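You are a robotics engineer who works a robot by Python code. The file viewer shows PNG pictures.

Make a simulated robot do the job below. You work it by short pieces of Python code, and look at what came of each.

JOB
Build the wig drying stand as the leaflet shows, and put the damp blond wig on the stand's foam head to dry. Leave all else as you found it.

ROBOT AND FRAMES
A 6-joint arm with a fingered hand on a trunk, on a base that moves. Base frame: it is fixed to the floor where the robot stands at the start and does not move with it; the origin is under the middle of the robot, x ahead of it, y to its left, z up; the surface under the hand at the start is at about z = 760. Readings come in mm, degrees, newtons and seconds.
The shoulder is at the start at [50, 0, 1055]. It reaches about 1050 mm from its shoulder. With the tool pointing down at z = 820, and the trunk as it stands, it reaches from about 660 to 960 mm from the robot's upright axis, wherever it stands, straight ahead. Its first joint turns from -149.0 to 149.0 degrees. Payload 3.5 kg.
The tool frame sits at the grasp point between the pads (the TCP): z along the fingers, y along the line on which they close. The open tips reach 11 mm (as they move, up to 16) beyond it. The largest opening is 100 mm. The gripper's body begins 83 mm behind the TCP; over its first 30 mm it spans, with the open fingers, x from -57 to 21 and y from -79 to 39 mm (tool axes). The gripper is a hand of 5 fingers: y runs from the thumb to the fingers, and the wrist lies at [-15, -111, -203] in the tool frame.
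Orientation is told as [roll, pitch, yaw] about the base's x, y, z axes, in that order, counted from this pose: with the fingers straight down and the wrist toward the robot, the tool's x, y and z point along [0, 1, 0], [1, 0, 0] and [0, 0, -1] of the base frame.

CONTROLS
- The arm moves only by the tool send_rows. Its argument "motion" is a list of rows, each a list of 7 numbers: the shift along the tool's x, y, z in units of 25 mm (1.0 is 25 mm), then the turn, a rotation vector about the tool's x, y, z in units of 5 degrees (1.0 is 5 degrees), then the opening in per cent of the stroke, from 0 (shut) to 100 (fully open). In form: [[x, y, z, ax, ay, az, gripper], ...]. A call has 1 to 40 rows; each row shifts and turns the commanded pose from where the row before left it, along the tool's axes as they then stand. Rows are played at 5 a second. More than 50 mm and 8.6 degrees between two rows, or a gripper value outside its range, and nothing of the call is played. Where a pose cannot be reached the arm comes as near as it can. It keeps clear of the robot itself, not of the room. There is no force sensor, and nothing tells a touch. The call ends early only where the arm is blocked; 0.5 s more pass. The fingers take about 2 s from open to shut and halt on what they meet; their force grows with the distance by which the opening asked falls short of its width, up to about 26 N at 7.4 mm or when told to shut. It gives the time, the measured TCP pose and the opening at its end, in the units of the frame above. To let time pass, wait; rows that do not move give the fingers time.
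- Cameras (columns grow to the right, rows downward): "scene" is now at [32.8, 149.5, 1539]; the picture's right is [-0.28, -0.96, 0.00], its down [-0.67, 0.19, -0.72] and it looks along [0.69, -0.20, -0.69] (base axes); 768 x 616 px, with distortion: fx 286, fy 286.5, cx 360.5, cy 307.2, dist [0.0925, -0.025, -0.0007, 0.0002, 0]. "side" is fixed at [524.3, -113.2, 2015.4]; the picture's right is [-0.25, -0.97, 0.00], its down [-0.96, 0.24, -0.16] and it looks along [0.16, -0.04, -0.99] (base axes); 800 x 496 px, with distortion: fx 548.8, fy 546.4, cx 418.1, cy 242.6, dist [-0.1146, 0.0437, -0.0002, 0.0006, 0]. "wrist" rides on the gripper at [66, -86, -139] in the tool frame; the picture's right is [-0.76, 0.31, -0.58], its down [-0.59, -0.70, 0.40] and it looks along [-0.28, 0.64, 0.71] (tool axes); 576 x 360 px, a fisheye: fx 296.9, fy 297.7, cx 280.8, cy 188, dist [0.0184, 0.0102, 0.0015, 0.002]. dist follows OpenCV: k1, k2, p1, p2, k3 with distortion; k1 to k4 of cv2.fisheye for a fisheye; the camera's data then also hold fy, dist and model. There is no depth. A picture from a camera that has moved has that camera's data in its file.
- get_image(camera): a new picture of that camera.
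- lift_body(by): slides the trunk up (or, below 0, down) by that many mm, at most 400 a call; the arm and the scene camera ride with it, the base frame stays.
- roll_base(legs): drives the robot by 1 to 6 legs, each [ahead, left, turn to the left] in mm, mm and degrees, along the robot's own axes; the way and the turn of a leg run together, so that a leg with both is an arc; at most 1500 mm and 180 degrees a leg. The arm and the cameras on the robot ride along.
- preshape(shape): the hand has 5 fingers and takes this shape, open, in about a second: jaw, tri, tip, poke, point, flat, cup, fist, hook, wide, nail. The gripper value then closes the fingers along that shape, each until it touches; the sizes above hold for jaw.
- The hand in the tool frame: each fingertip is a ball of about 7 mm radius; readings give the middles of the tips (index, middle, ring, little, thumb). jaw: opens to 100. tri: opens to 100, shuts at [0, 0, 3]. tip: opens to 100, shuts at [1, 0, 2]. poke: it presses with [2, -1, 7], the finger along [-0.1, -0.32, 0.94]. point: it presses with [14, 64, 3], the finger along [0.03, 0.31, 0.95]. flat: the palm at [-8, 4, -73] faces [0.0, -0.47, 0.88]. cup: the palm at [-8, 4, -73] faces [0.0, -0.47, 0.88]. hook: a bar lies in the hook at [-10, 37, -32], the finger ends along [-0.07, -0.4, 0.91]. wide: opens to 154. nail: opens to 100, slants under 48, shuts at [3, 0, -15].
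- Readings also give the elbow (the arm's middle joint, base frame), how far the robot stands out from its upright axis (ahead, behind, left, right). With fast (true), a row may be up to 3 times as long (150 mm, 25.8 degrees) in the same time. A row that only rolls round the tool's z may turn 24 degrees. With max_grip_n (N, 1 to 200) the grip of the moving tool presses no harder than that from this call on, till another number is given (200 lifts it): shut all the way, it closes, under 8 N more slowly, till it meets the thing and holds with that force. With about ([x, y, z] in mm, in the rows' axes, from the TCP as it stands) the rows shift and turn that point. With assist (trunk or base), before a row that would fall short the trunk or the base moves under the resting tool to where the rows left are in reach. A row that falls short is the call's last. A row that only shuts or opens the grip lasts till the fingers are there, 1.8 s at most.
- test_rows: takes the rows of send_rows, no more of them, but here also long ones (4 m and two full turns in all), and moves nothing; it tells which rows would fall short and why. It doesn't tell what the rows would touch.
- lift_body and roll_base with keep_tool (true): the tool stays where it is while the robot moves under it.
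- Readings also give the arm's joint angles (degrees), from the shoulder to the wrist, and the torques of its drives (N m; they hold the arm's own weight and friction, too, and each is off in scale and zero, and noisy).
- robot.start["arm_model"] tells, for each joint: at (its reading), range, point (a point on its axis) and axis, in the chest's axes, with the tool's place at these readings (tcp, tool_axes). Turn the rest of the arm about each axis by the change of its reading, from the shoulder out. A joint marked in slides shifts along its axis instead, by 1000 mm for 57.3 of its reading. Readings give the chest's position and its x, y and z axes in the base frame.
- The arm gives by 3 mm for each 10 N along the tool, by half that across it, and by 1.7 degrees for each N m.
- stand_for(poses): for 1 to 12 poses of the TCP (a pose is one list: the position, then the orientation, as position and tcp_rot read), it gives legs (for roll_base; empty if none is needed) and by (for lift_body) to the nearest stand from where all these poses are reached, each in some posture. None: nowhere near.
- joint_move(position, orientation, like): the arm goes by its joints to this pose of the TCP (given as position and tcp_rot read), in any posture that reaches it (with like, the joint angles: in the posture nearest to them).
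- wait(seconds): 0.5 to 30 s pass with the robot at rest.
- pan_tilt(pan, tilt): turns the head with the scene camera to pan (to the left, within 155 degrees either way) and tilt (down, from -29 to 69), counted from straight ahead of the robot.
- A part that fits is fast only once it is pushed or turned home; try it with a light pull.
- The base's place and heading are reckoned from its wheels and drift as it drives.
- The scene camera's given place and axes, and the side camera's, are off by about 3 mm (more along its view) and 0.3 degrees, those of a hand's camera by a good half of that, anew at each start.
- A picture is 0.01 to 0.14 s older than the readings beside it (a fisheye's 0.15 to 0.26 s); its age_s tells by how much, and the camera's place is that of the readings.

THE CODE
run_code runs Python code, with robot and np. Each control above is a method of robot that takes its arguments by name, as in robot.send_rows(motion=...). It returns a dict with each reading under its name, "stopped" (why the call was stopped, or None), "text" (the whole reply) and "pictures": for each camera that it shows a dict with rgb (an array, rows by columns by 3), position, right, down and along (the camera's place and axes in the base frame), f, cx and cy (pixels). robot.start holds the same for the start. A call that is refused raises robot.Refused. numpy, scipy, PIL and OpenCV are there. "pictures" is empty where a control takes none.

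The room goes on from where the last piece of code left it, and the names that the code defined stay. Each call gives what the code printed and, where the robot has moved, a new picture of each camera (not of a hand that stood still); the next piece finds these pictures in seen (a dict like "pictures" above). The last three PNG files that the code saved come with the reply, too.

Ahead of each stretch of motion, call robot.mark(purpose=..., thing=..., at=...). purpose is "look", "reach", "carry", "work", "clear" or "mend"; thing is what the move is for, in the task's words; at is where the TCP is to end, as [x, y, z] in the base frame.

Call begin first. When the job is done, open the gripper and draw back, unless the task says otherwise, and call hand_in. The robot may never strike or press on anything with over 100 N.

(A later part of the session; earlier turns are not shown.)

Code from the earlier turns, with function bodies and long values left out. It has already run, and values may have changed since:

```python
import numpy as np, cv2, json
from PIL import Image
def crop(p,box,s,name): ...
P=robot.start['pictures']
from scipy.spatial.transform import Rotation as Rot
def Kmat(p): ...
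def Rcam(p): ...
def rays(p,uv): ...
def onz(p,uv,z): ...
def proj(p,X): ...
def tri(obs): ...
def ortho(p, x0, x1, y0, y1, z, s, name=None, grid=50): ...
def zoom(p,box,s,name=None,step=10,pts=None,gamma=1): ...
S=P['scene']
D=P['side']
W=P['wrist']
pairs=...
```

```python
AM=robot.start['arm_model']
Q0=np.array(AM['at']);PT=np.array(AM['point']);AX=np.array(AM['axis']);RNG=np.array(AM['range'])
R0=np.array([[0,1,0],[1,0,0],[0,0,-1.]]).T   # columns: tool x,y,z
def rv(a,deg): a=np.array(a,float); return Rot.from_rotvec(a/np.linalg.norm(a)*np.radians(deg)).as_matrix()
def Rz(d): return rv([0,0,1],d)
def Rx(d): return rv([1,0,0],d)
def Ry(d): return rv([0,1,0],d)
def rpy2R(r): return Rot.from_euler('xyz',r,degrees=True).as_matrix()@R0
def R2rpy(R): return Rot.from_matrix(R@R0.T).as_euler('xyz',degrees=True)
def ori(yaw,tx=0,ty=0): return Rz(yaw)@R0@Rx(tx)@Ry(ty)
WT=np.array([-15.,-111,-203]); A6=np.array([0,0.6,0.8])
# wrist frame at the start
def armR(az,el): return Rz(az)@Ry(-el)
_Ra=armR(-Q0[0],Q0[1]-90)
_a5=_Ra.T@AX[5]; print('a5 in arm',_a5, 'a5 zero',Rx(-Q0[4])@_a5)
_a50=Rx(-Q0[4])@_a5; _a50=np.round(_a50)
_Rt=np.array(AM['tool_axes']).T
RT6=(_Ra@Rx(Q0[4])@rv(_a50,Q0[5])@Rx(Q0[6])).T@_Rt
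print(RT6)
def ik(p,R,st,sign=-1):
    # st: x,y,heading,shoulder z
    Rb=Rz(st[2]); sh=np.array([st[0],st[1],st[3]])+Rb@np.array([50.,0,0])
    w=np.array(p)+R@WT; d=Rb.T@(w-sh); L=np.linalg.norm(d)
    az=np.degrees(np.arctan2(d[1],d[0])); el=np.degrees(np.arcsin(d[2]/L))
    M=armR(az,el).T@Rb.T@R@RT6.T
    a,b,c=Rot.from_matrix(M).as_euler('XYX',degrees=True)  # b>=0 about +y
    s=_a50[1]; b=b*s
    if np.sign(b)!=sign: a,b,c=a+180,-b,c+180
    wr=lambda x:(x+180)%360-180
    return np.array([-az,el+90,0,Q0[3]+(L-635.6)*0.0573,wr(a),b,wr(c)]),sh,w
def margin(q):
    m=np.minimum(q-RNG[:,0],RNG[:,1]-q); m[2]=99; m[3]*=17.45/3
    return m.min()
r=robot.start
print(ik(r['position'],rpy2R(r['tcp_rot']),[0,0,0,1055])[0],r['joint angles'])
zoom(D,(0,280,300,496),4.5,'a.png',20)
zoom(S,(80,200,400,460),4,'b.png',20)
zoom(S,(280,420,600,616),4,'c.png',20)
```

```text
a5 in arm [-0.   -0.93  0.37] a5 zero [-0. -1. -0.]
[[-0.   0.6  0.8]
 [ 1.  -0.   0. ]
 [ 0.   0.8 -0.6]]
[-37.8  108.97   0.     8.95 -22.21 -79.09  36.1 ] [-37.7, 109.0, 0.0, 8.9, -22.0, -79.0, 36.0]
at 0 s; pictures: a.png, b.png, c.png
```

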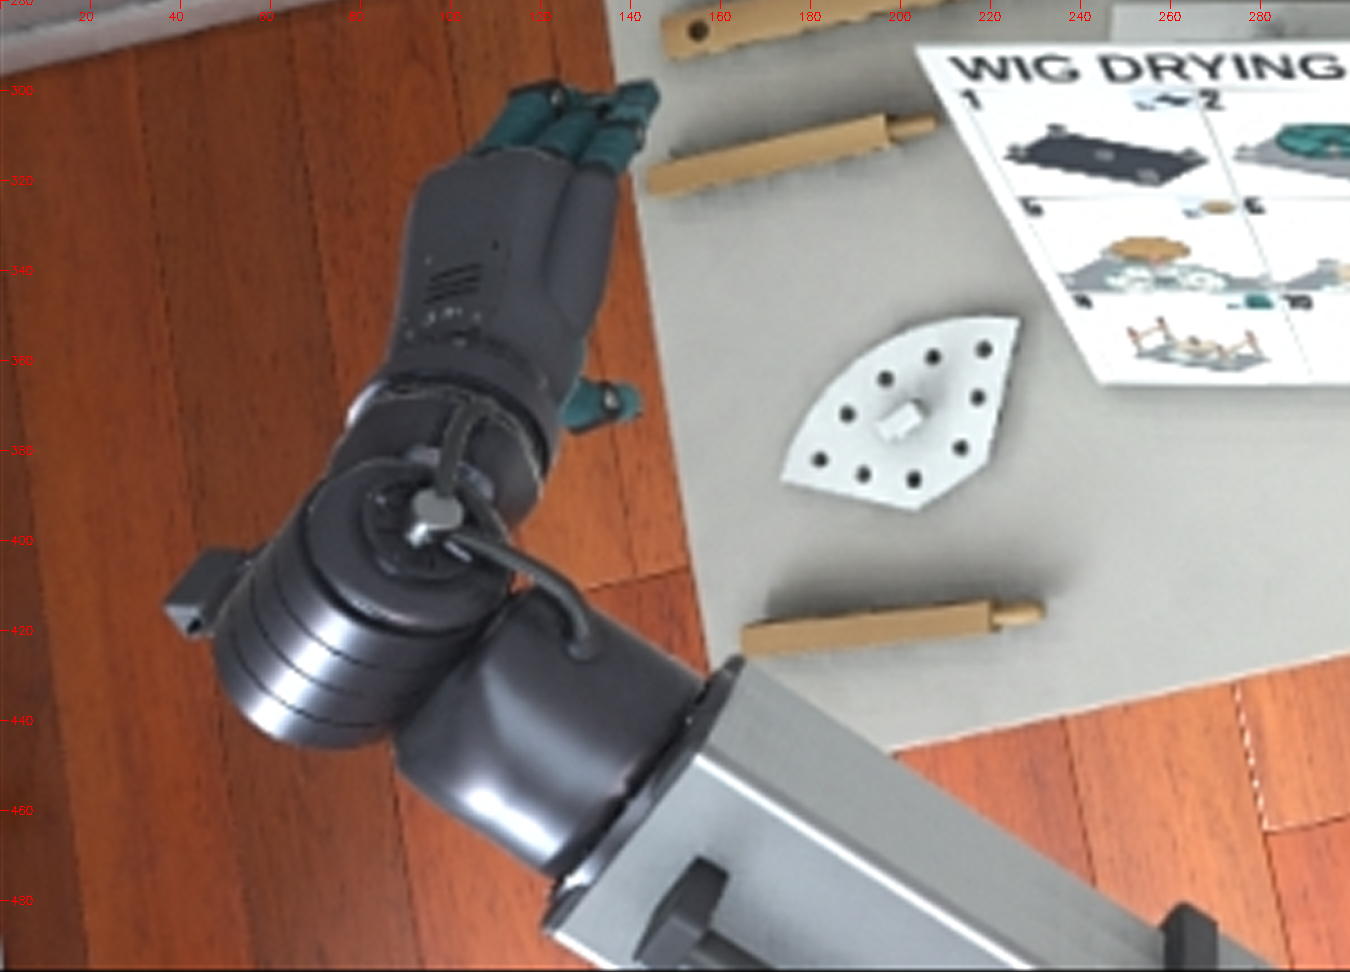

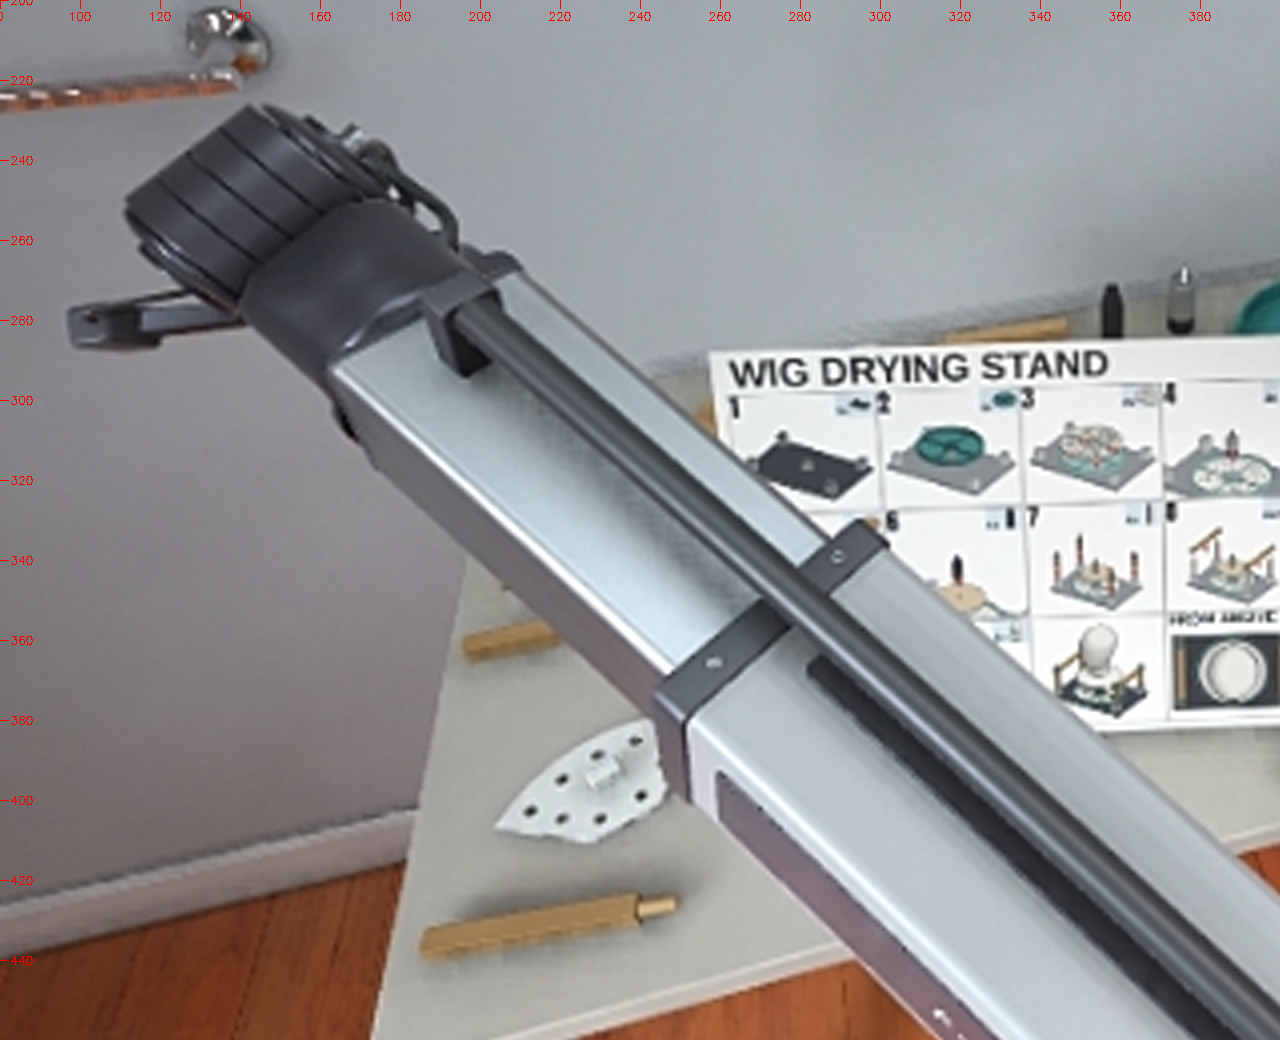

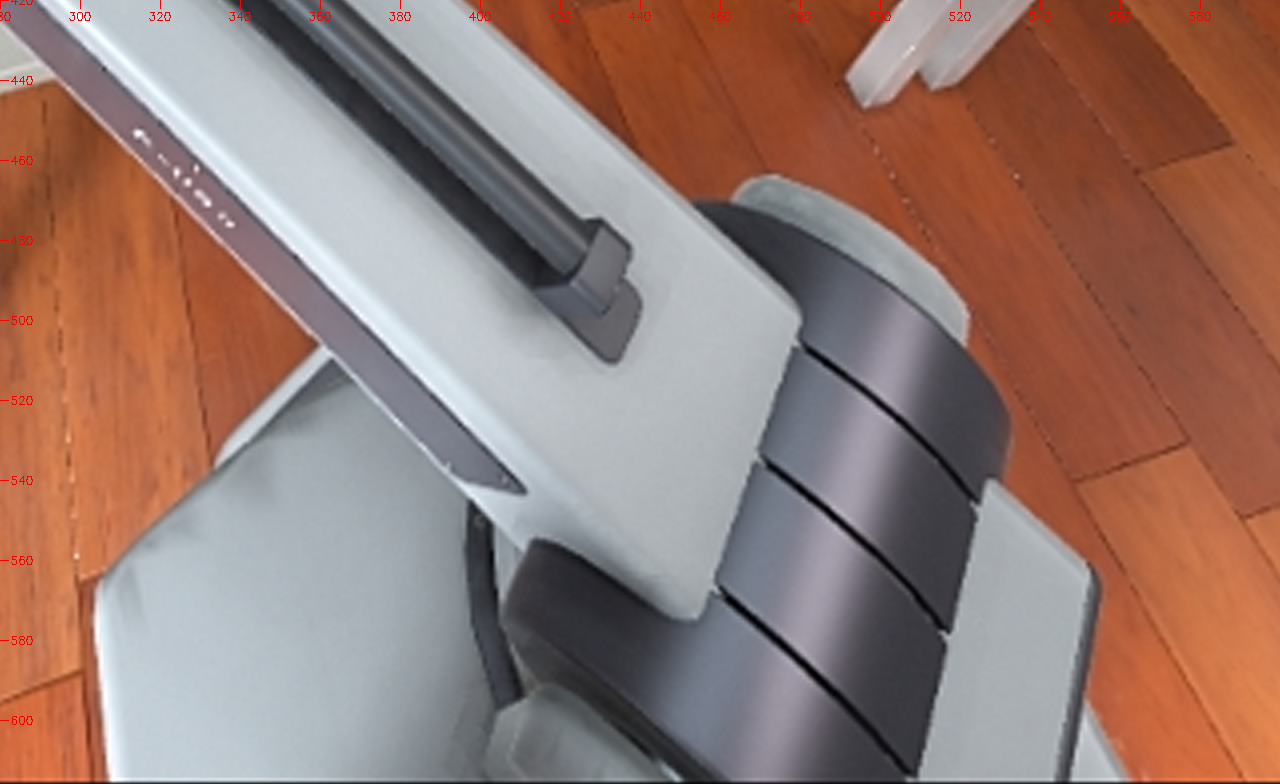

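```python
def blob(p,uv,r=4,dark=True):
    g=p['rgb'].astype(float).mean(2); u,v=uv
    for _ in range(4):
        x0,y0=int(round(u)),int(round(v)); R=int(np.ceil(r))+1
        ys,xs=np.mgrid[y0-R:y0+R+1,x0-R:x0+R+1]; pa=g[ys,xs]; d=np.hypot(xs-u,ys-v)
        bg=np.median(pa[(d>r-0.7)&(d<r+1.2)]); w=(bg-pa) if dark else (pa-bg)
        w=np.clip(w-0.25*w[d<=r].max(),0,None)*(d<=r); u,v=(w*xs).sum()/w.sum(),(w*ys).sum()/w.sum()
    return np.array([u,v])
for nm,wuv,X in [('rail2a',(165.5,194.5),(775,461,760)),('rail2b',(257,262),(769,269,760)),('disc',(287,211),(894,258,760)),('q4a',(94.5,330.5),(543,439,760)),('q4b',(166,343.5),(578,344,760)),('q3a',(206.7,132.7),(936,466,760)),('q3b',(217.7,180.3),(862,397,760))]:
    a=blob(W,wuv,4); b=blob(D,proj(D,X),3)
    print(nm,a,b,*tri([(W,a),(D,b)]))
print('trunk',onz(S,[(304,565),(365,517)],900),onz(S,[(304,565),(365,517)],800))
print('wall foot',onz(S,[(30,441),(180,407)],0+20), onz(D,[(5,297),(128,268)],0))
print('legs',onz(S,[(262,521),(497,446),(513,442)],0))
```

```text
rail2a [165.23 194.48] [154.98 286.73] [771.73 454.58 773.75] [0.19 0.19]
rail2b [256.99 262.16] [233.37 269.5 ] [766.34 265.09 772.2 ] [0.03 0.03]
disc [286.91 211.22] [227.99 217.4 ] [888.59 251.53 780.18] [0.15 0.15]
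q4a [ 94.36 330.56] [182.19 382.08] [543.5  435.97 766.11] [0.68 0.68]
q4b [165.81 343.62] [218.63 357.58] [577.89 341.6  765.63] [0.46 0.46]
q3a [206.48 132.74] [141.99 222.44] [933.19 462.7  766.72] [0.39 0.39]
q3b [217.5  180.44] [174.33 244.93] [859.62 394.33 766.51] [0.07 0.07]
trunk [[119.58 218.93 900.  ]
 [149.92 106.54 900.  ]] [[133.16 229.79 800.  ]
 [168.25  99.82 800.  ]]
wall foot [[1092.5  1525.59   20.  ]
 [1070.26  875.87   20.  ]] [[1032.79 1411.5     0.  ]
 [1022.82  900.92    0.  ]]
legs [[ 428.16  470.17    0.  ]
 [ 412.11 -679.45    0.  ]
 [ 408.68 -768.83    0.  ]]
at 0 s; pictures: none, as the robot has not moved
```

```python
from scipy.spatial.transform import Slerp
from scipy.ndimage import uniform_filter1d
import copy,pickle
LOG=[]   # every reading with pictures
STAND=[0]
class G: pass
g=G(); g.last=robot.start; g.p=np.array(robot.start['position']); g.R=rpy2R([0,0,0]); g.grip=100.; g.shape='jaw'
g.corr={0:np.zeros(3)}; g.stand=0
PICS=[]
def keep(pics,r=None):
    r=r or g.last; out={}
    for k,v in pics.items():
        v=dict(v); v['cam']=k; v['stand']=g.stand; v['tcp']=np.array(r['position']); v['rpy']=np.array(r['tcp_rot']); v['tips']=np.array(r['fingertips']); v['id']=len(PICS); v['base']=np.array(r['robot x, y, heading']); PICS.append(v); out[k]=v['id']
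    return out
keep(robot.start['pictures'],robot.start)
def show(r):
    print('t',r['time_s'],'stop',r['stopped'],'pos',r['position'],'rot',r['tcp_rot'],'w',r['gripper_width'],'base',r['robot x, y, heading'],'chest',r['chest position'])
    print('  q',r['joint angles'],'tq',r['joint torques'])
def snap(*cams):
    out={}
    for c in cams or ('wrist','side','scene'):
        r=robot.get_image(camera=c); 
        if 'position' in r: g.last=r
        out.update(keep(r['pictures'],g.last))
    print('pics',out); return out
robot.mark(purpose='reach',thing='wig',at=[630,-610,860])
r=robot.lift_body(by=160); show(r)
r=robot.roll_base(legs=[[-70,-420,0]]); show(r); g.last=r; g.stand=1; g.corr[1]=np.zeros(3)
o=snap(); print(g.last.keys())
zoom(PICS[o['wrist']],(0,80,300,360),4.5,'a.png',0)
zoom(PICS[o['scene']],(100,200,500,460),3.5,'b.png',20)
```

```text
t 2.4 stop None pos [635.2, 384.0, 1218.3] rot [-0.1, -0.1, 0.0] w 99.8 base [1.7, 5.1, -0.0] chest [-0.4, 1.6, 1212.8]
  q [-37.7, 109.1, 0.0, 8.9, -22.0, -79.1, 36.0] tq [-0.53, 17.96, 2.36, 8.51, -0.32, 0.62, -0.12]
t 5.2 stop None pos [560.8, -54.4, 1218.8] rot [-0.1, -0.1, 0.0] w 99.8 base [-76.0, -437.7, -0.1] chest [-74.7, -436.6, 1213.0]
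  q [-37.7, 109.1, 0.0, 9.0, -22.1, -79.2, 36.0] tq [-0.59, 17.38, 2.27, 8.24, -0.42, 0.61, -0.1]
pics {'wrist': 3, 'side': 4, 'scene': 5}
dict_keys(['stopped', 'text', 'time_s', 'position', 'tcp_rot', 'gripper_width', 'shape', 'fingertips', 'joint angles', 'joint torques', 'elbow', 'trunk travel left (down, up)', 'robot x, y, heading', 'stands out', 'chest position', 'chest axes', 'head pan, tilt', 'pictures'])
at 5 s; pictures: scene, wrist, side, a.png, b.png
```

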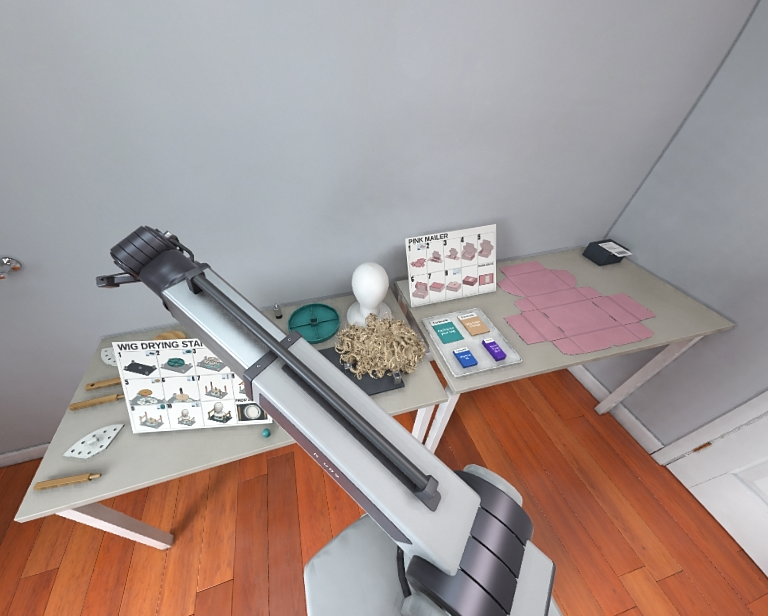

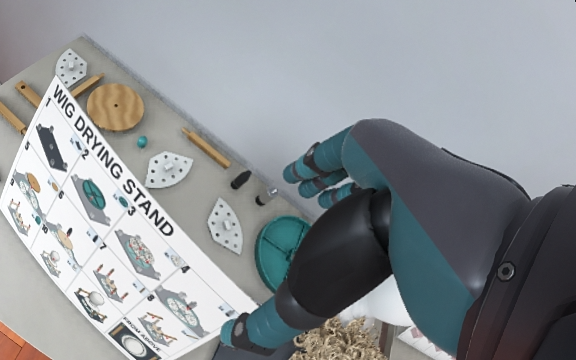

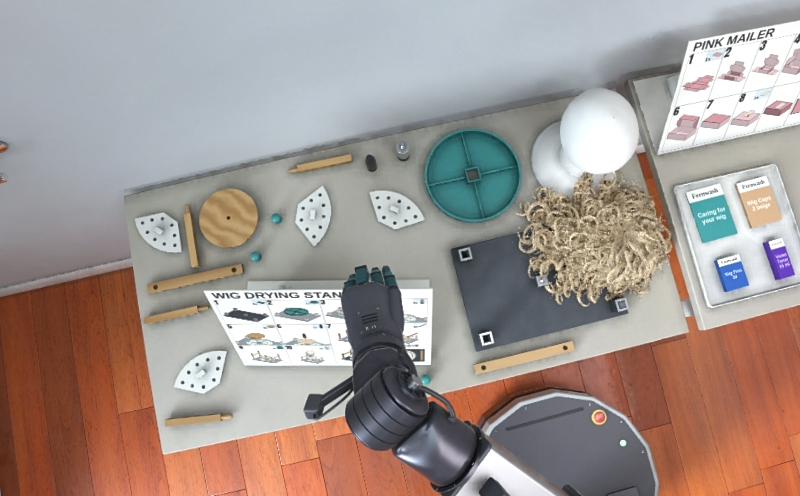

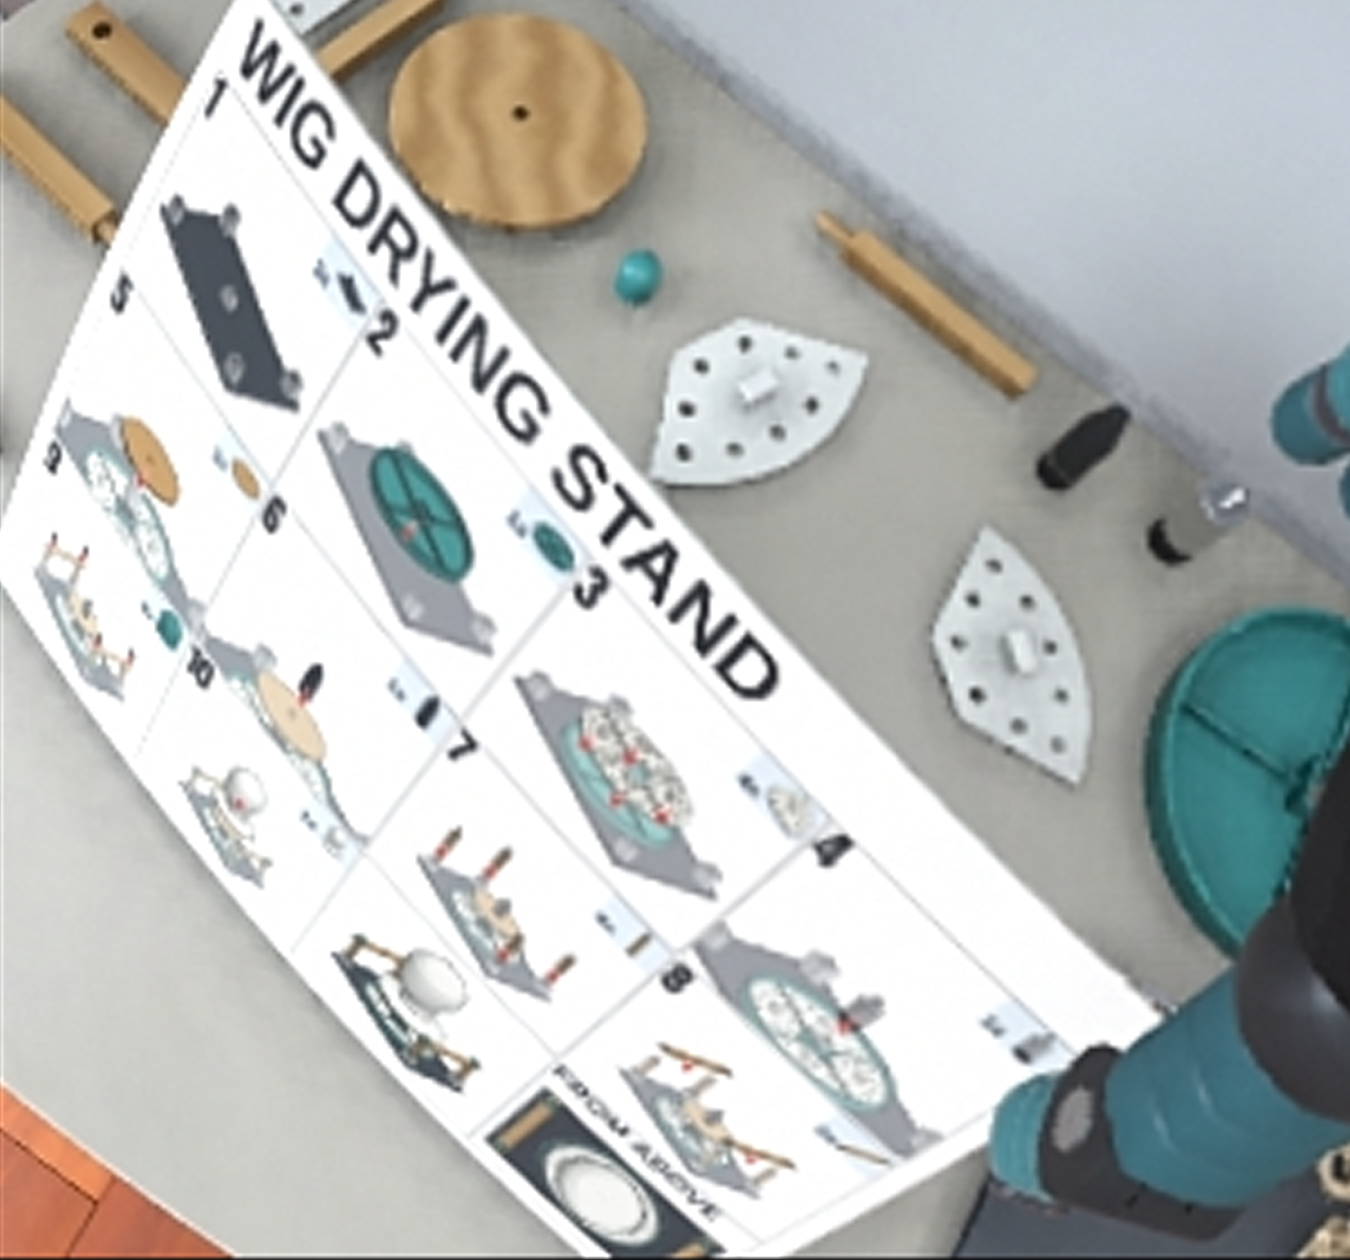

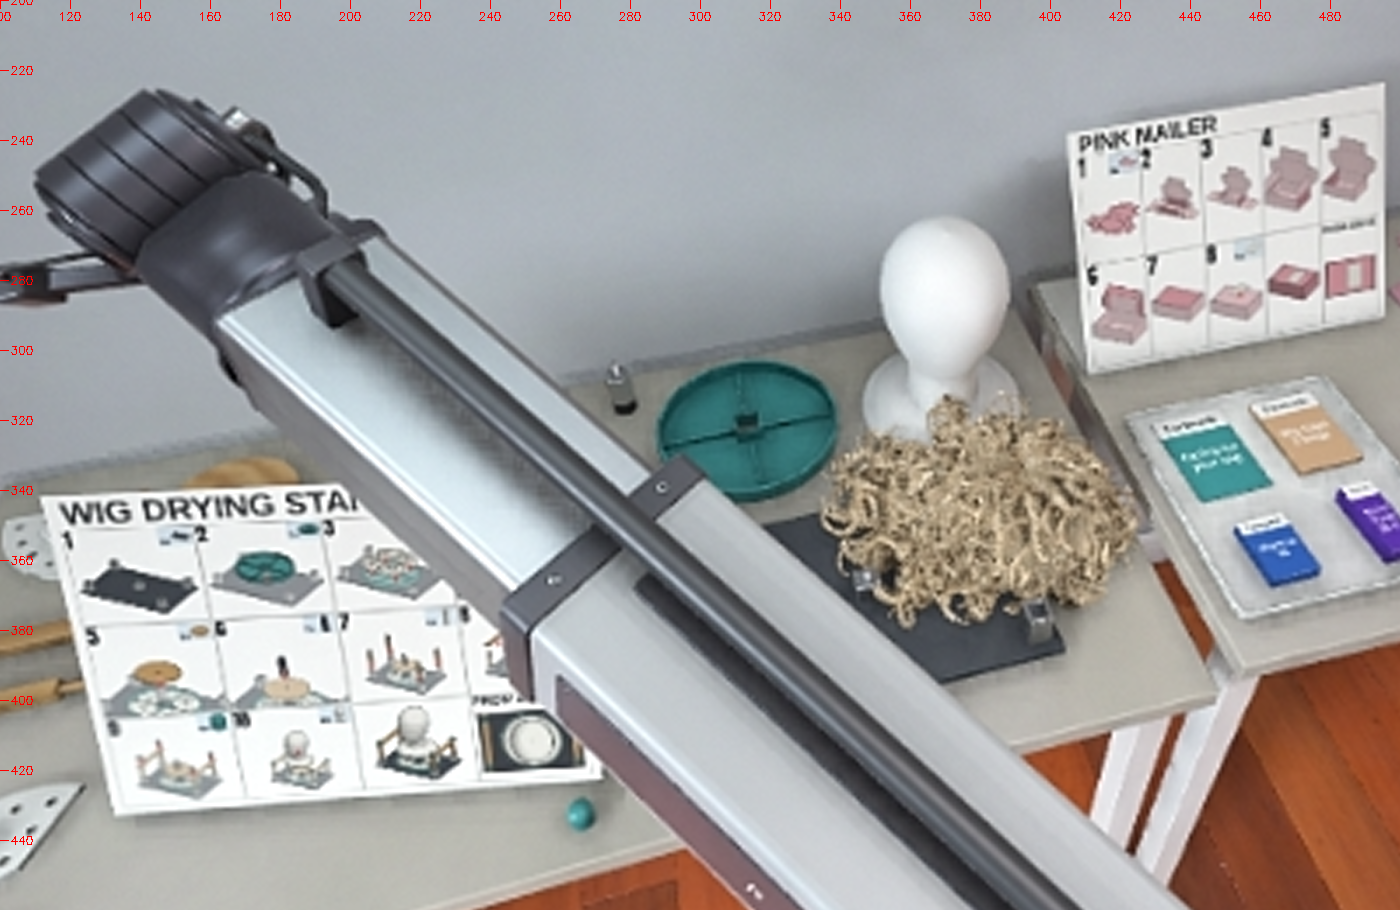

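```python
def plane_view(p,O,U,V,w,h,s,name=None):
    us=np.arange(0,w,1/s); vs=np.arange(0,h,1/s); UU,VV=np.meshgrid(us,vs)
    X=np.array(O)+UU.ravel()[:,None]*np.array(U)+VV.ravel()[:,None]*np.array(V)
    uv=proj(p,X).reshape(UU.shape+(2,)).astype(np.float32)
    im=cv2.remap(p['rgb'],uv[...,0],uv[...,1],cv2.INTER_LANCZOS4)
    if name: Image.fromarray(im).save(name)
    return im
TL=np.array([692,249,1026.]);TR=np.array([595,-156,1026.]);BR=np.array([448,-121,770.])
U=(TR-TL)/np.linalg.norm(TR-TL);V=(BR-TR)/np.linalg.norm(BR-TR)
plane_view(PICS[3],TL-10*U-10*V,U,V,440,320,3.5,'a.png')
plane_view(PICS[5],TL-10*U-10*V,U,V,440,320,3.5,'b.png')
```

```text
at 5 s; pictures: a.png, b.png
```

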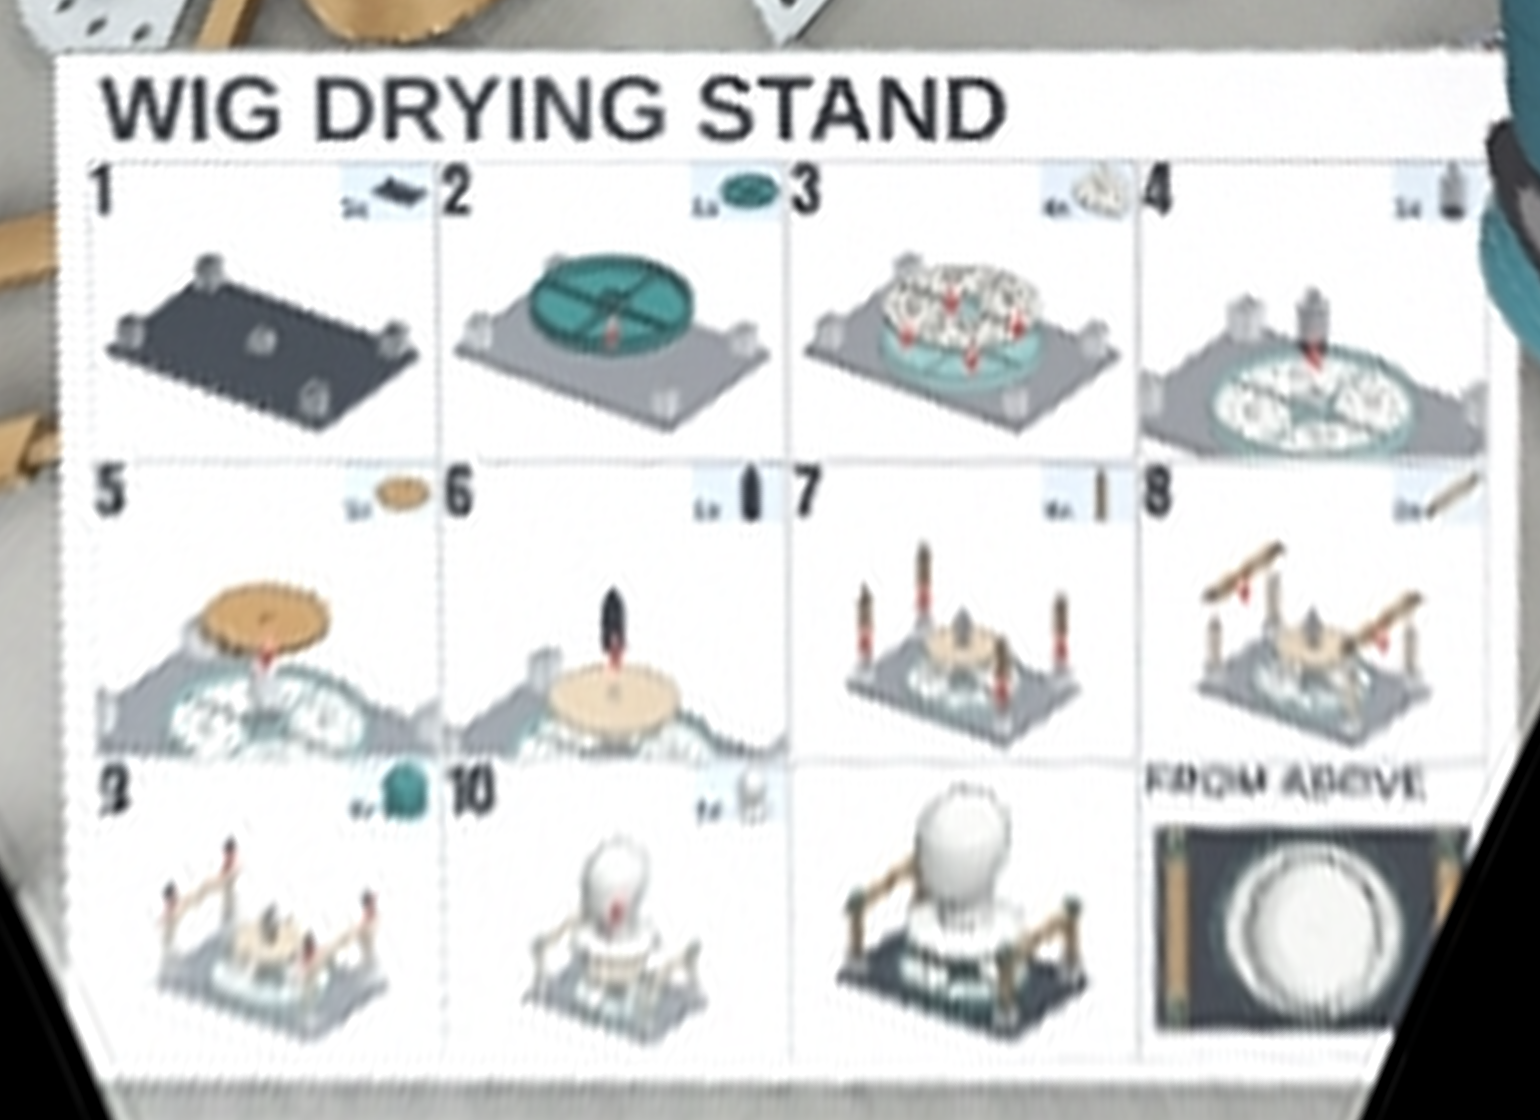

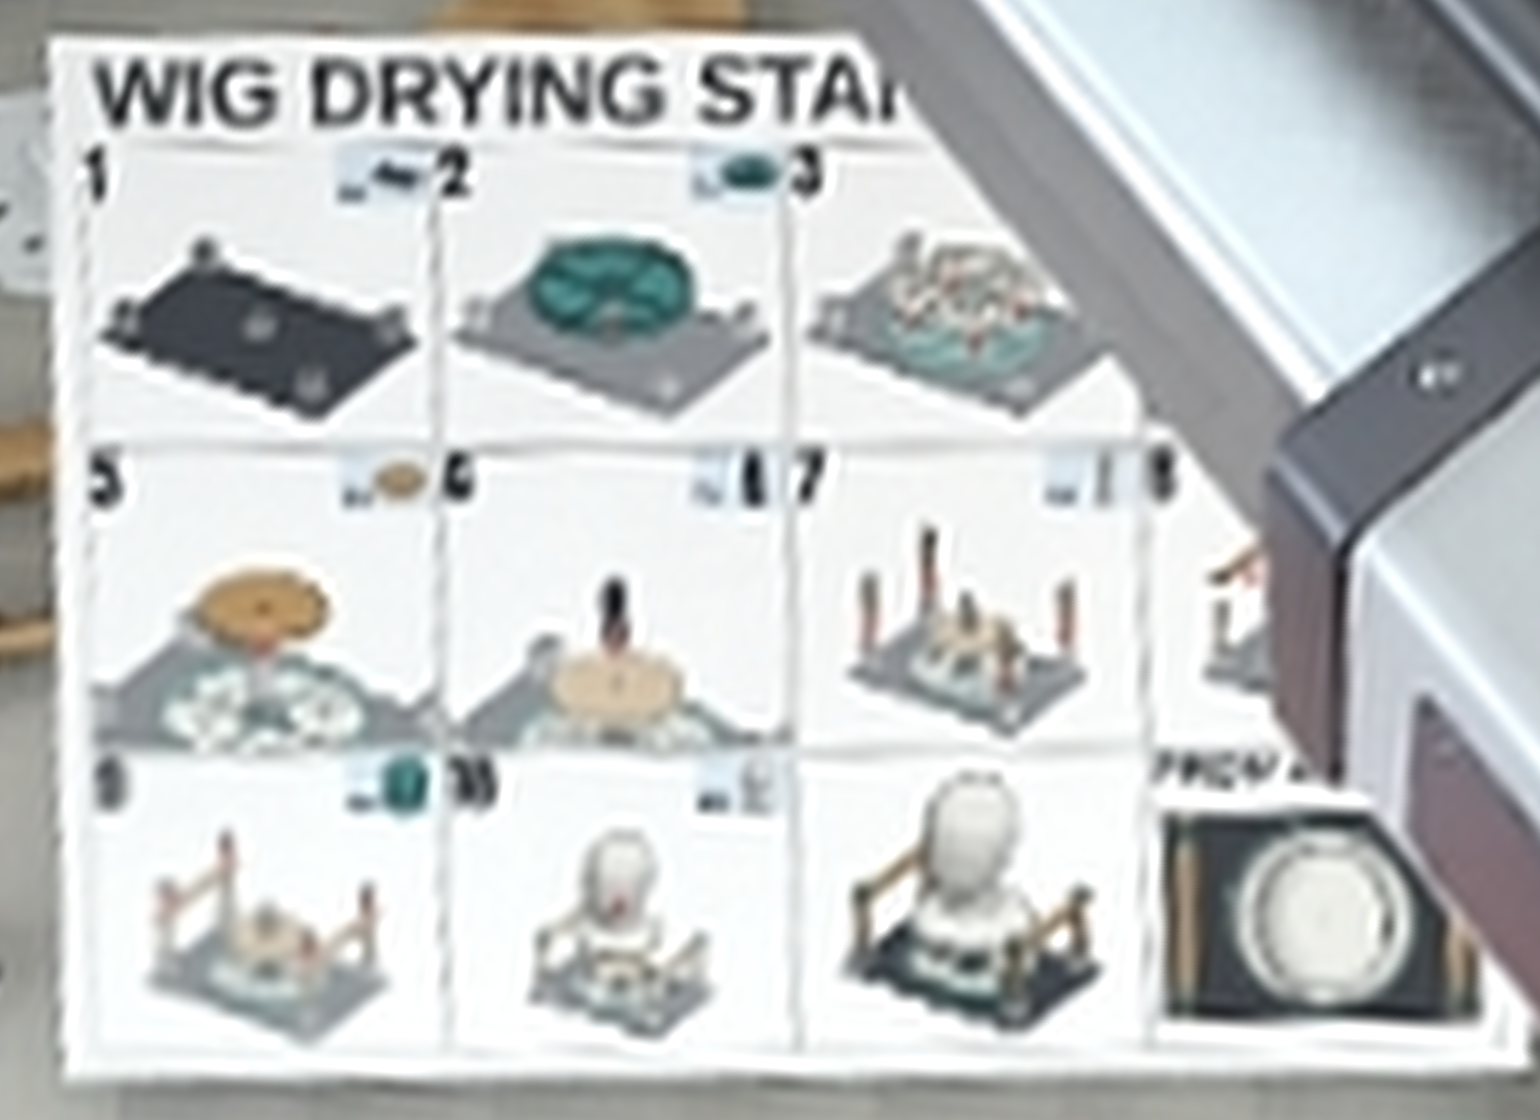

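```python
def cT(st=None):
    c=g.corr[g.stand if st is None else st]; return Rz(c[2]),np.array([c[0],c[1],0.])
def meas(r=None):
    r=r or g.last; A,t=cT(); return A@np.array(r['position'])+t, A@rpy2R(r['tcp_rot'])
def stand_now():
    r=g.last; A,t=cT(); c=A@np.array(r['chest position'])+t
    return [c[0],c[1],r['robot x, y, heading'][2]+g.corr[g.stand][2],c[2]]
def sync():
    g.po=np.array(g.last['position'],float); g.Ro=rpy2R(g.last['tcp_rot'])
def cmd():
    A,t=cT(); return A@g.po+t, A@g.Ro
def hand_spheres(op=100,tips=None):
    S=[(WT,50)]+[(WT+A6*d,42) for d in (45,70,90)]
    for x in (-38,-17,4):
        for y,z in ((-42,-115),(-18,-95),(8,-75)): S.append(((x,y,z),23))
    S+=[((66,-86,-139),24),((35,-80,-142),12)]
    h=op/2+8
    T=tips if tips is not None else [(6,h,1),(-11,h,4),(-28,h,0),(-43,h,-16),(0,-h,3)]
    for t in T[:4]:
        t=np.array(t,float); k=np.array([t[0]-2,22,-62.]); m=(t+k)/2+np.array([0,max(0,(60-t[1])*0.25),0])
        S+=[(t,7.5),((t+m)/2,9),(m,10),((m+k)/2,11),(k,13)]
    t=np.array(T[4],float); k=np.array([0,-42,-85.]); m=(t+k)/2+np.array([0,-max(0,(60+t[1])*0.15),0])
    S+=[(t,7.5),((t*3+m)/4,9),((t+m)/2,11),(m,15),((m+k)/2,18)]
    return np.array([s[0] for s in S],float),np.array([s[1] for s in S],float)
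def sd_box(X,c,R,h):
    q=np.abs((X-np.array(c))@R)-np.array(h); return np.linalg.norm(np.maximum(q,0),axis=1)+np.minimum(q.max(1),0)
def sd_cap(X,a,b,r):
    a=np.array(a,float);b=np.array(b,float); t=np.clip((X-a)@(b-a)/max((b-a)@(b-a),1e-9),0,1); return np.linalg.norm(X-a-t[:,None]*(b-a),axis=1)-r
def sd_cyl(X,c,r,z0,z1):
    q=np.c_[np.hypot(X[:,0]-c[0],X[:,1]-c[1])-r,np.abs(X[:,2]-(z0+z1)/2)-(z1-z0)/2]; return np.linalg.norm(np.maximum(q,0),axis=1)+np.minimum(q.max(1),0)
LN=np.cross(U,V)
OB={'table':lambda X:sd_box(X,(690,-103,742),Rz(-1.1),(312,615,20)),
 'table2':lambda X:sd_box(X,(680,-1450,760),Rz(-1.1),(312,700,20)),
 'wall':lambda X:(1008+0.02*X[:,1])-X[:,0],
 'leaflet':lambda X:sd_box(X,(TL+BR)/2,np.c_[U,V,LN],(211,153,4)),
 'leaflet2':lambda X:sd_box(X,(875,-1010,920),np.eye(3),(75,230,150)),
 'head':lambda X:np.minimum(sd_cap(X,(835,-560,945),(835,-560,965),88),sd_cyl(X,(835,-560),95,760,810))}
def clear(p,R,st,op=100,skip=(),tips=None,extra=None):
    C,r=hand_spheres(op,tips)
    if extra is not None: C=np.r_[C,extra[:,:3]]; r=np.r_[r,extra[:,3]]
    X=np.array(p)+C@R.T; q,sh,w=ik(p,R,st)
    L=np.linalg.norm(w-sh); ds=np.arange(100,L-30,25.); A=sh+(w-sh)/L*ds[:,None]; ra=np.where(ds<340,60,np.where(ds<L-100,52,38))
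    X=np.r_[X,A]; r=np.r_[r,ra]
    return {k:float((f(X)-r).min()) for k,f in OB.items() if k not in skip}
def traj(wps,start=None,v=42,w=7.6,smooth=2.5):
    # wps: (p,R,grip[,v]); None keeps
    p0,Rr,g0=start or (*cmd(),g.grip)
    Ps=[np.array(p0,float)];Rs=[Rr];Gs=[g0];T=[0]
    for wp in wps:
        p=Ps[-1] if wp[0] is None else np.array(wp[0],float); R=Rs[-1] if wp[1] is None else wp[1]; gr=Gs[-1] if len(wp)<3 or wp[2] is None else wp[2]
        vv=wp[3] if len(wp)>3 else v
        ang=np.degrees(Rot.from_matrix(Rs[-1].T@R).magnitude())
        T.append(T[-1]+max(np.linalg.norm(p-Ps[-1])/vv,ang/w,abs(gr-Gs[-1])/14,0.05)); Ps.append(p);Rs.append(R);Gs.append(gr)
    T=np.array(T); n=int(np.ceil(T[-1]+smooth-1e-6)); T=T*(n-smooth)/T[-1]; K=20
    tt=np.arange(0,n*K+1)/K-smooth/2; tc=np.clip(tt,0,T[-1])
    Pp=np.array([np.interp(tc,T,np.array(Ps)[:,i]) for i in range(3)]).T; Gg=np.interp(tc,T,Gs)
    Qq=Slerp(T,Rot.from_matrix(np.array(Rs)))(tc).as_quat()
    for i in range(1,len(Qq)):
        if Qq[i]@Qq[i-1]<0: Qq[i]*=-1
    k=int(smooth*K)|1
    if smooth>0: Pp=uniform_filter1d(Pp,k,axis=0,mode='nearest');Qq=uniform_filter1d(Qq,k,axis=0,mode='nearest')
    out=[(Pp[i*K],Rot.from_quat(Qq[i*K]).as_matrix(),float(Gg[i*K])) for i in range(1,n+1)]
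    out[-1]=(Ps[-1],Rs[-1],float(Gs[-1])); return out
def check(tr,st=None,skip=(),quiet=False,tips=None,extra=None):
    st=st or stand_now(); Q=np.array([ik(p,R,st)[0] for p,R,_ in tr]); m=min(margin(q) for q in Q)
    cl={}
    for p,R,gr in tr:
        for k,v in clear(p,R,st,gr*(1.54 if g.shape=='wide' else 1),skip,tips,extra).items(): cl[k]=min(cl.get(k,1e9),v)
    jump=np.abs(np.diff(Q,axis=0)).max() if len(Q)>1 else 0
    if not quiet: print('rows',len(tr),'margin %.1f jump %.0f'%(m,jump),'qmin',Q.min(0).round(0),'qmax',Q.max(0).round(0),{k:round(v) for k,v in cl.items() if v<70})
    return m,cl,jump
def torows(tr):
    p,R=cmd(); rows=[]
    for p2,R2,gr in tr:
        rows.append([*(R.T@(p2-p)/25),*(np.degrees(Rot.from_matrix(R.T@R2).as_rotvec())/5),float(np.clip(gr,0,100))]); p,R=p2,R2
    return [[float(x) for x in r] for r in rows]
def play(tr,**kw):
    for i in range(0,len(tr),40):
        part=tr[i:i+40]; r=robot.send_rows(motion=torows(part),**kw); g.last=r; A,t=cT()
        g.po=A.T@(part[-1][0]-t); g.Ro=A.T@part[-1][1]; g.grip=part[-1][2]; LOG.append({k:v for k,v in r.items() if k!='pictures'})
        if r['stopped']:
            print('STOPPED',r['text']); sync(); raise RuntimeError('stopped')
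    status(); return r
def status():
    r=g.last; p,R=meas(); pc,Rc=cmd()
    print('t',r['time_s'],'at',p.round(1),'err',(p-pc).round(1),'rerr',np.degrees(Rot.from_matrix(R@Rc.T).as_rotvec()).round(2),'w',r['gripper_width'],'tq',r['joint torques'],'chest z',r['chest position'][2])
def go(wps,skip=(),minc=3,v=42,w=7.6,smooth=2.5,dry=False,tips=None,extra=None,**kw):
    tr=traj(wps,v=v,w=w,smooth=smooth); m,cl,j=check(tr,skip=skip,tips=tips,extra=extra)
    if dry: return tr
    assert m>0.3 and j<30,'reach'; assert min(cl.values())>minc,'clearance'
    return play(tr,**kw)
sync()
go([((590,-330,1060),ori(0))]); snap('wrist')
go([((610,-560,1000),ori(0))]); o=snap()
Image.fromarray(PICS[6]['rgb']).resize((1440,900),Image.LANCZOS).save('a.png')
Image.fromarray(PICS[o['wrist']]['rgb']).resize((1440,900),Image.LANCZOS).save('b.png')
```

```text
rows 11 margin 11.5 jump 3 qmin [-37.  96.   0.   2. -22. -79.  12.] qmax [-10. 109.   0.   9.  -7. -59.  36.] {}
t 8.4 at [ 589.4 -331.1 1060. ] err [-0.6 -1.1  0. ] rerr [-0.1 -0.1 -0. ] w 99.8 tq [-0.29, 15.24, 2.37, 1.71, 0.06, 0.84, -0.1] chest z 1213.1
pics {'wrist': 6}
rows 9 margin 10.7 jump 5 qmin [-10.  89.   0.   2.  -7. -59. -18.] qmax [ 15.  95.   0.   4.  11. -53.  11.] {}
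t 10.6 at [ 611.3 -562.8 1000.3] err [ 1.3 -2.8  0.3] rerr [ 0.  -0.1  0. ] w 99.8 tq [-1.11, 16.09, 2.38, -1.51, 0.32, 0.89, -0.03] chest z 1213.9
pics {'wrist': 7, 'side': 8, 'scene': 9}
at 11 s; pictures: scene, wrist, side, a.png, b.png
```

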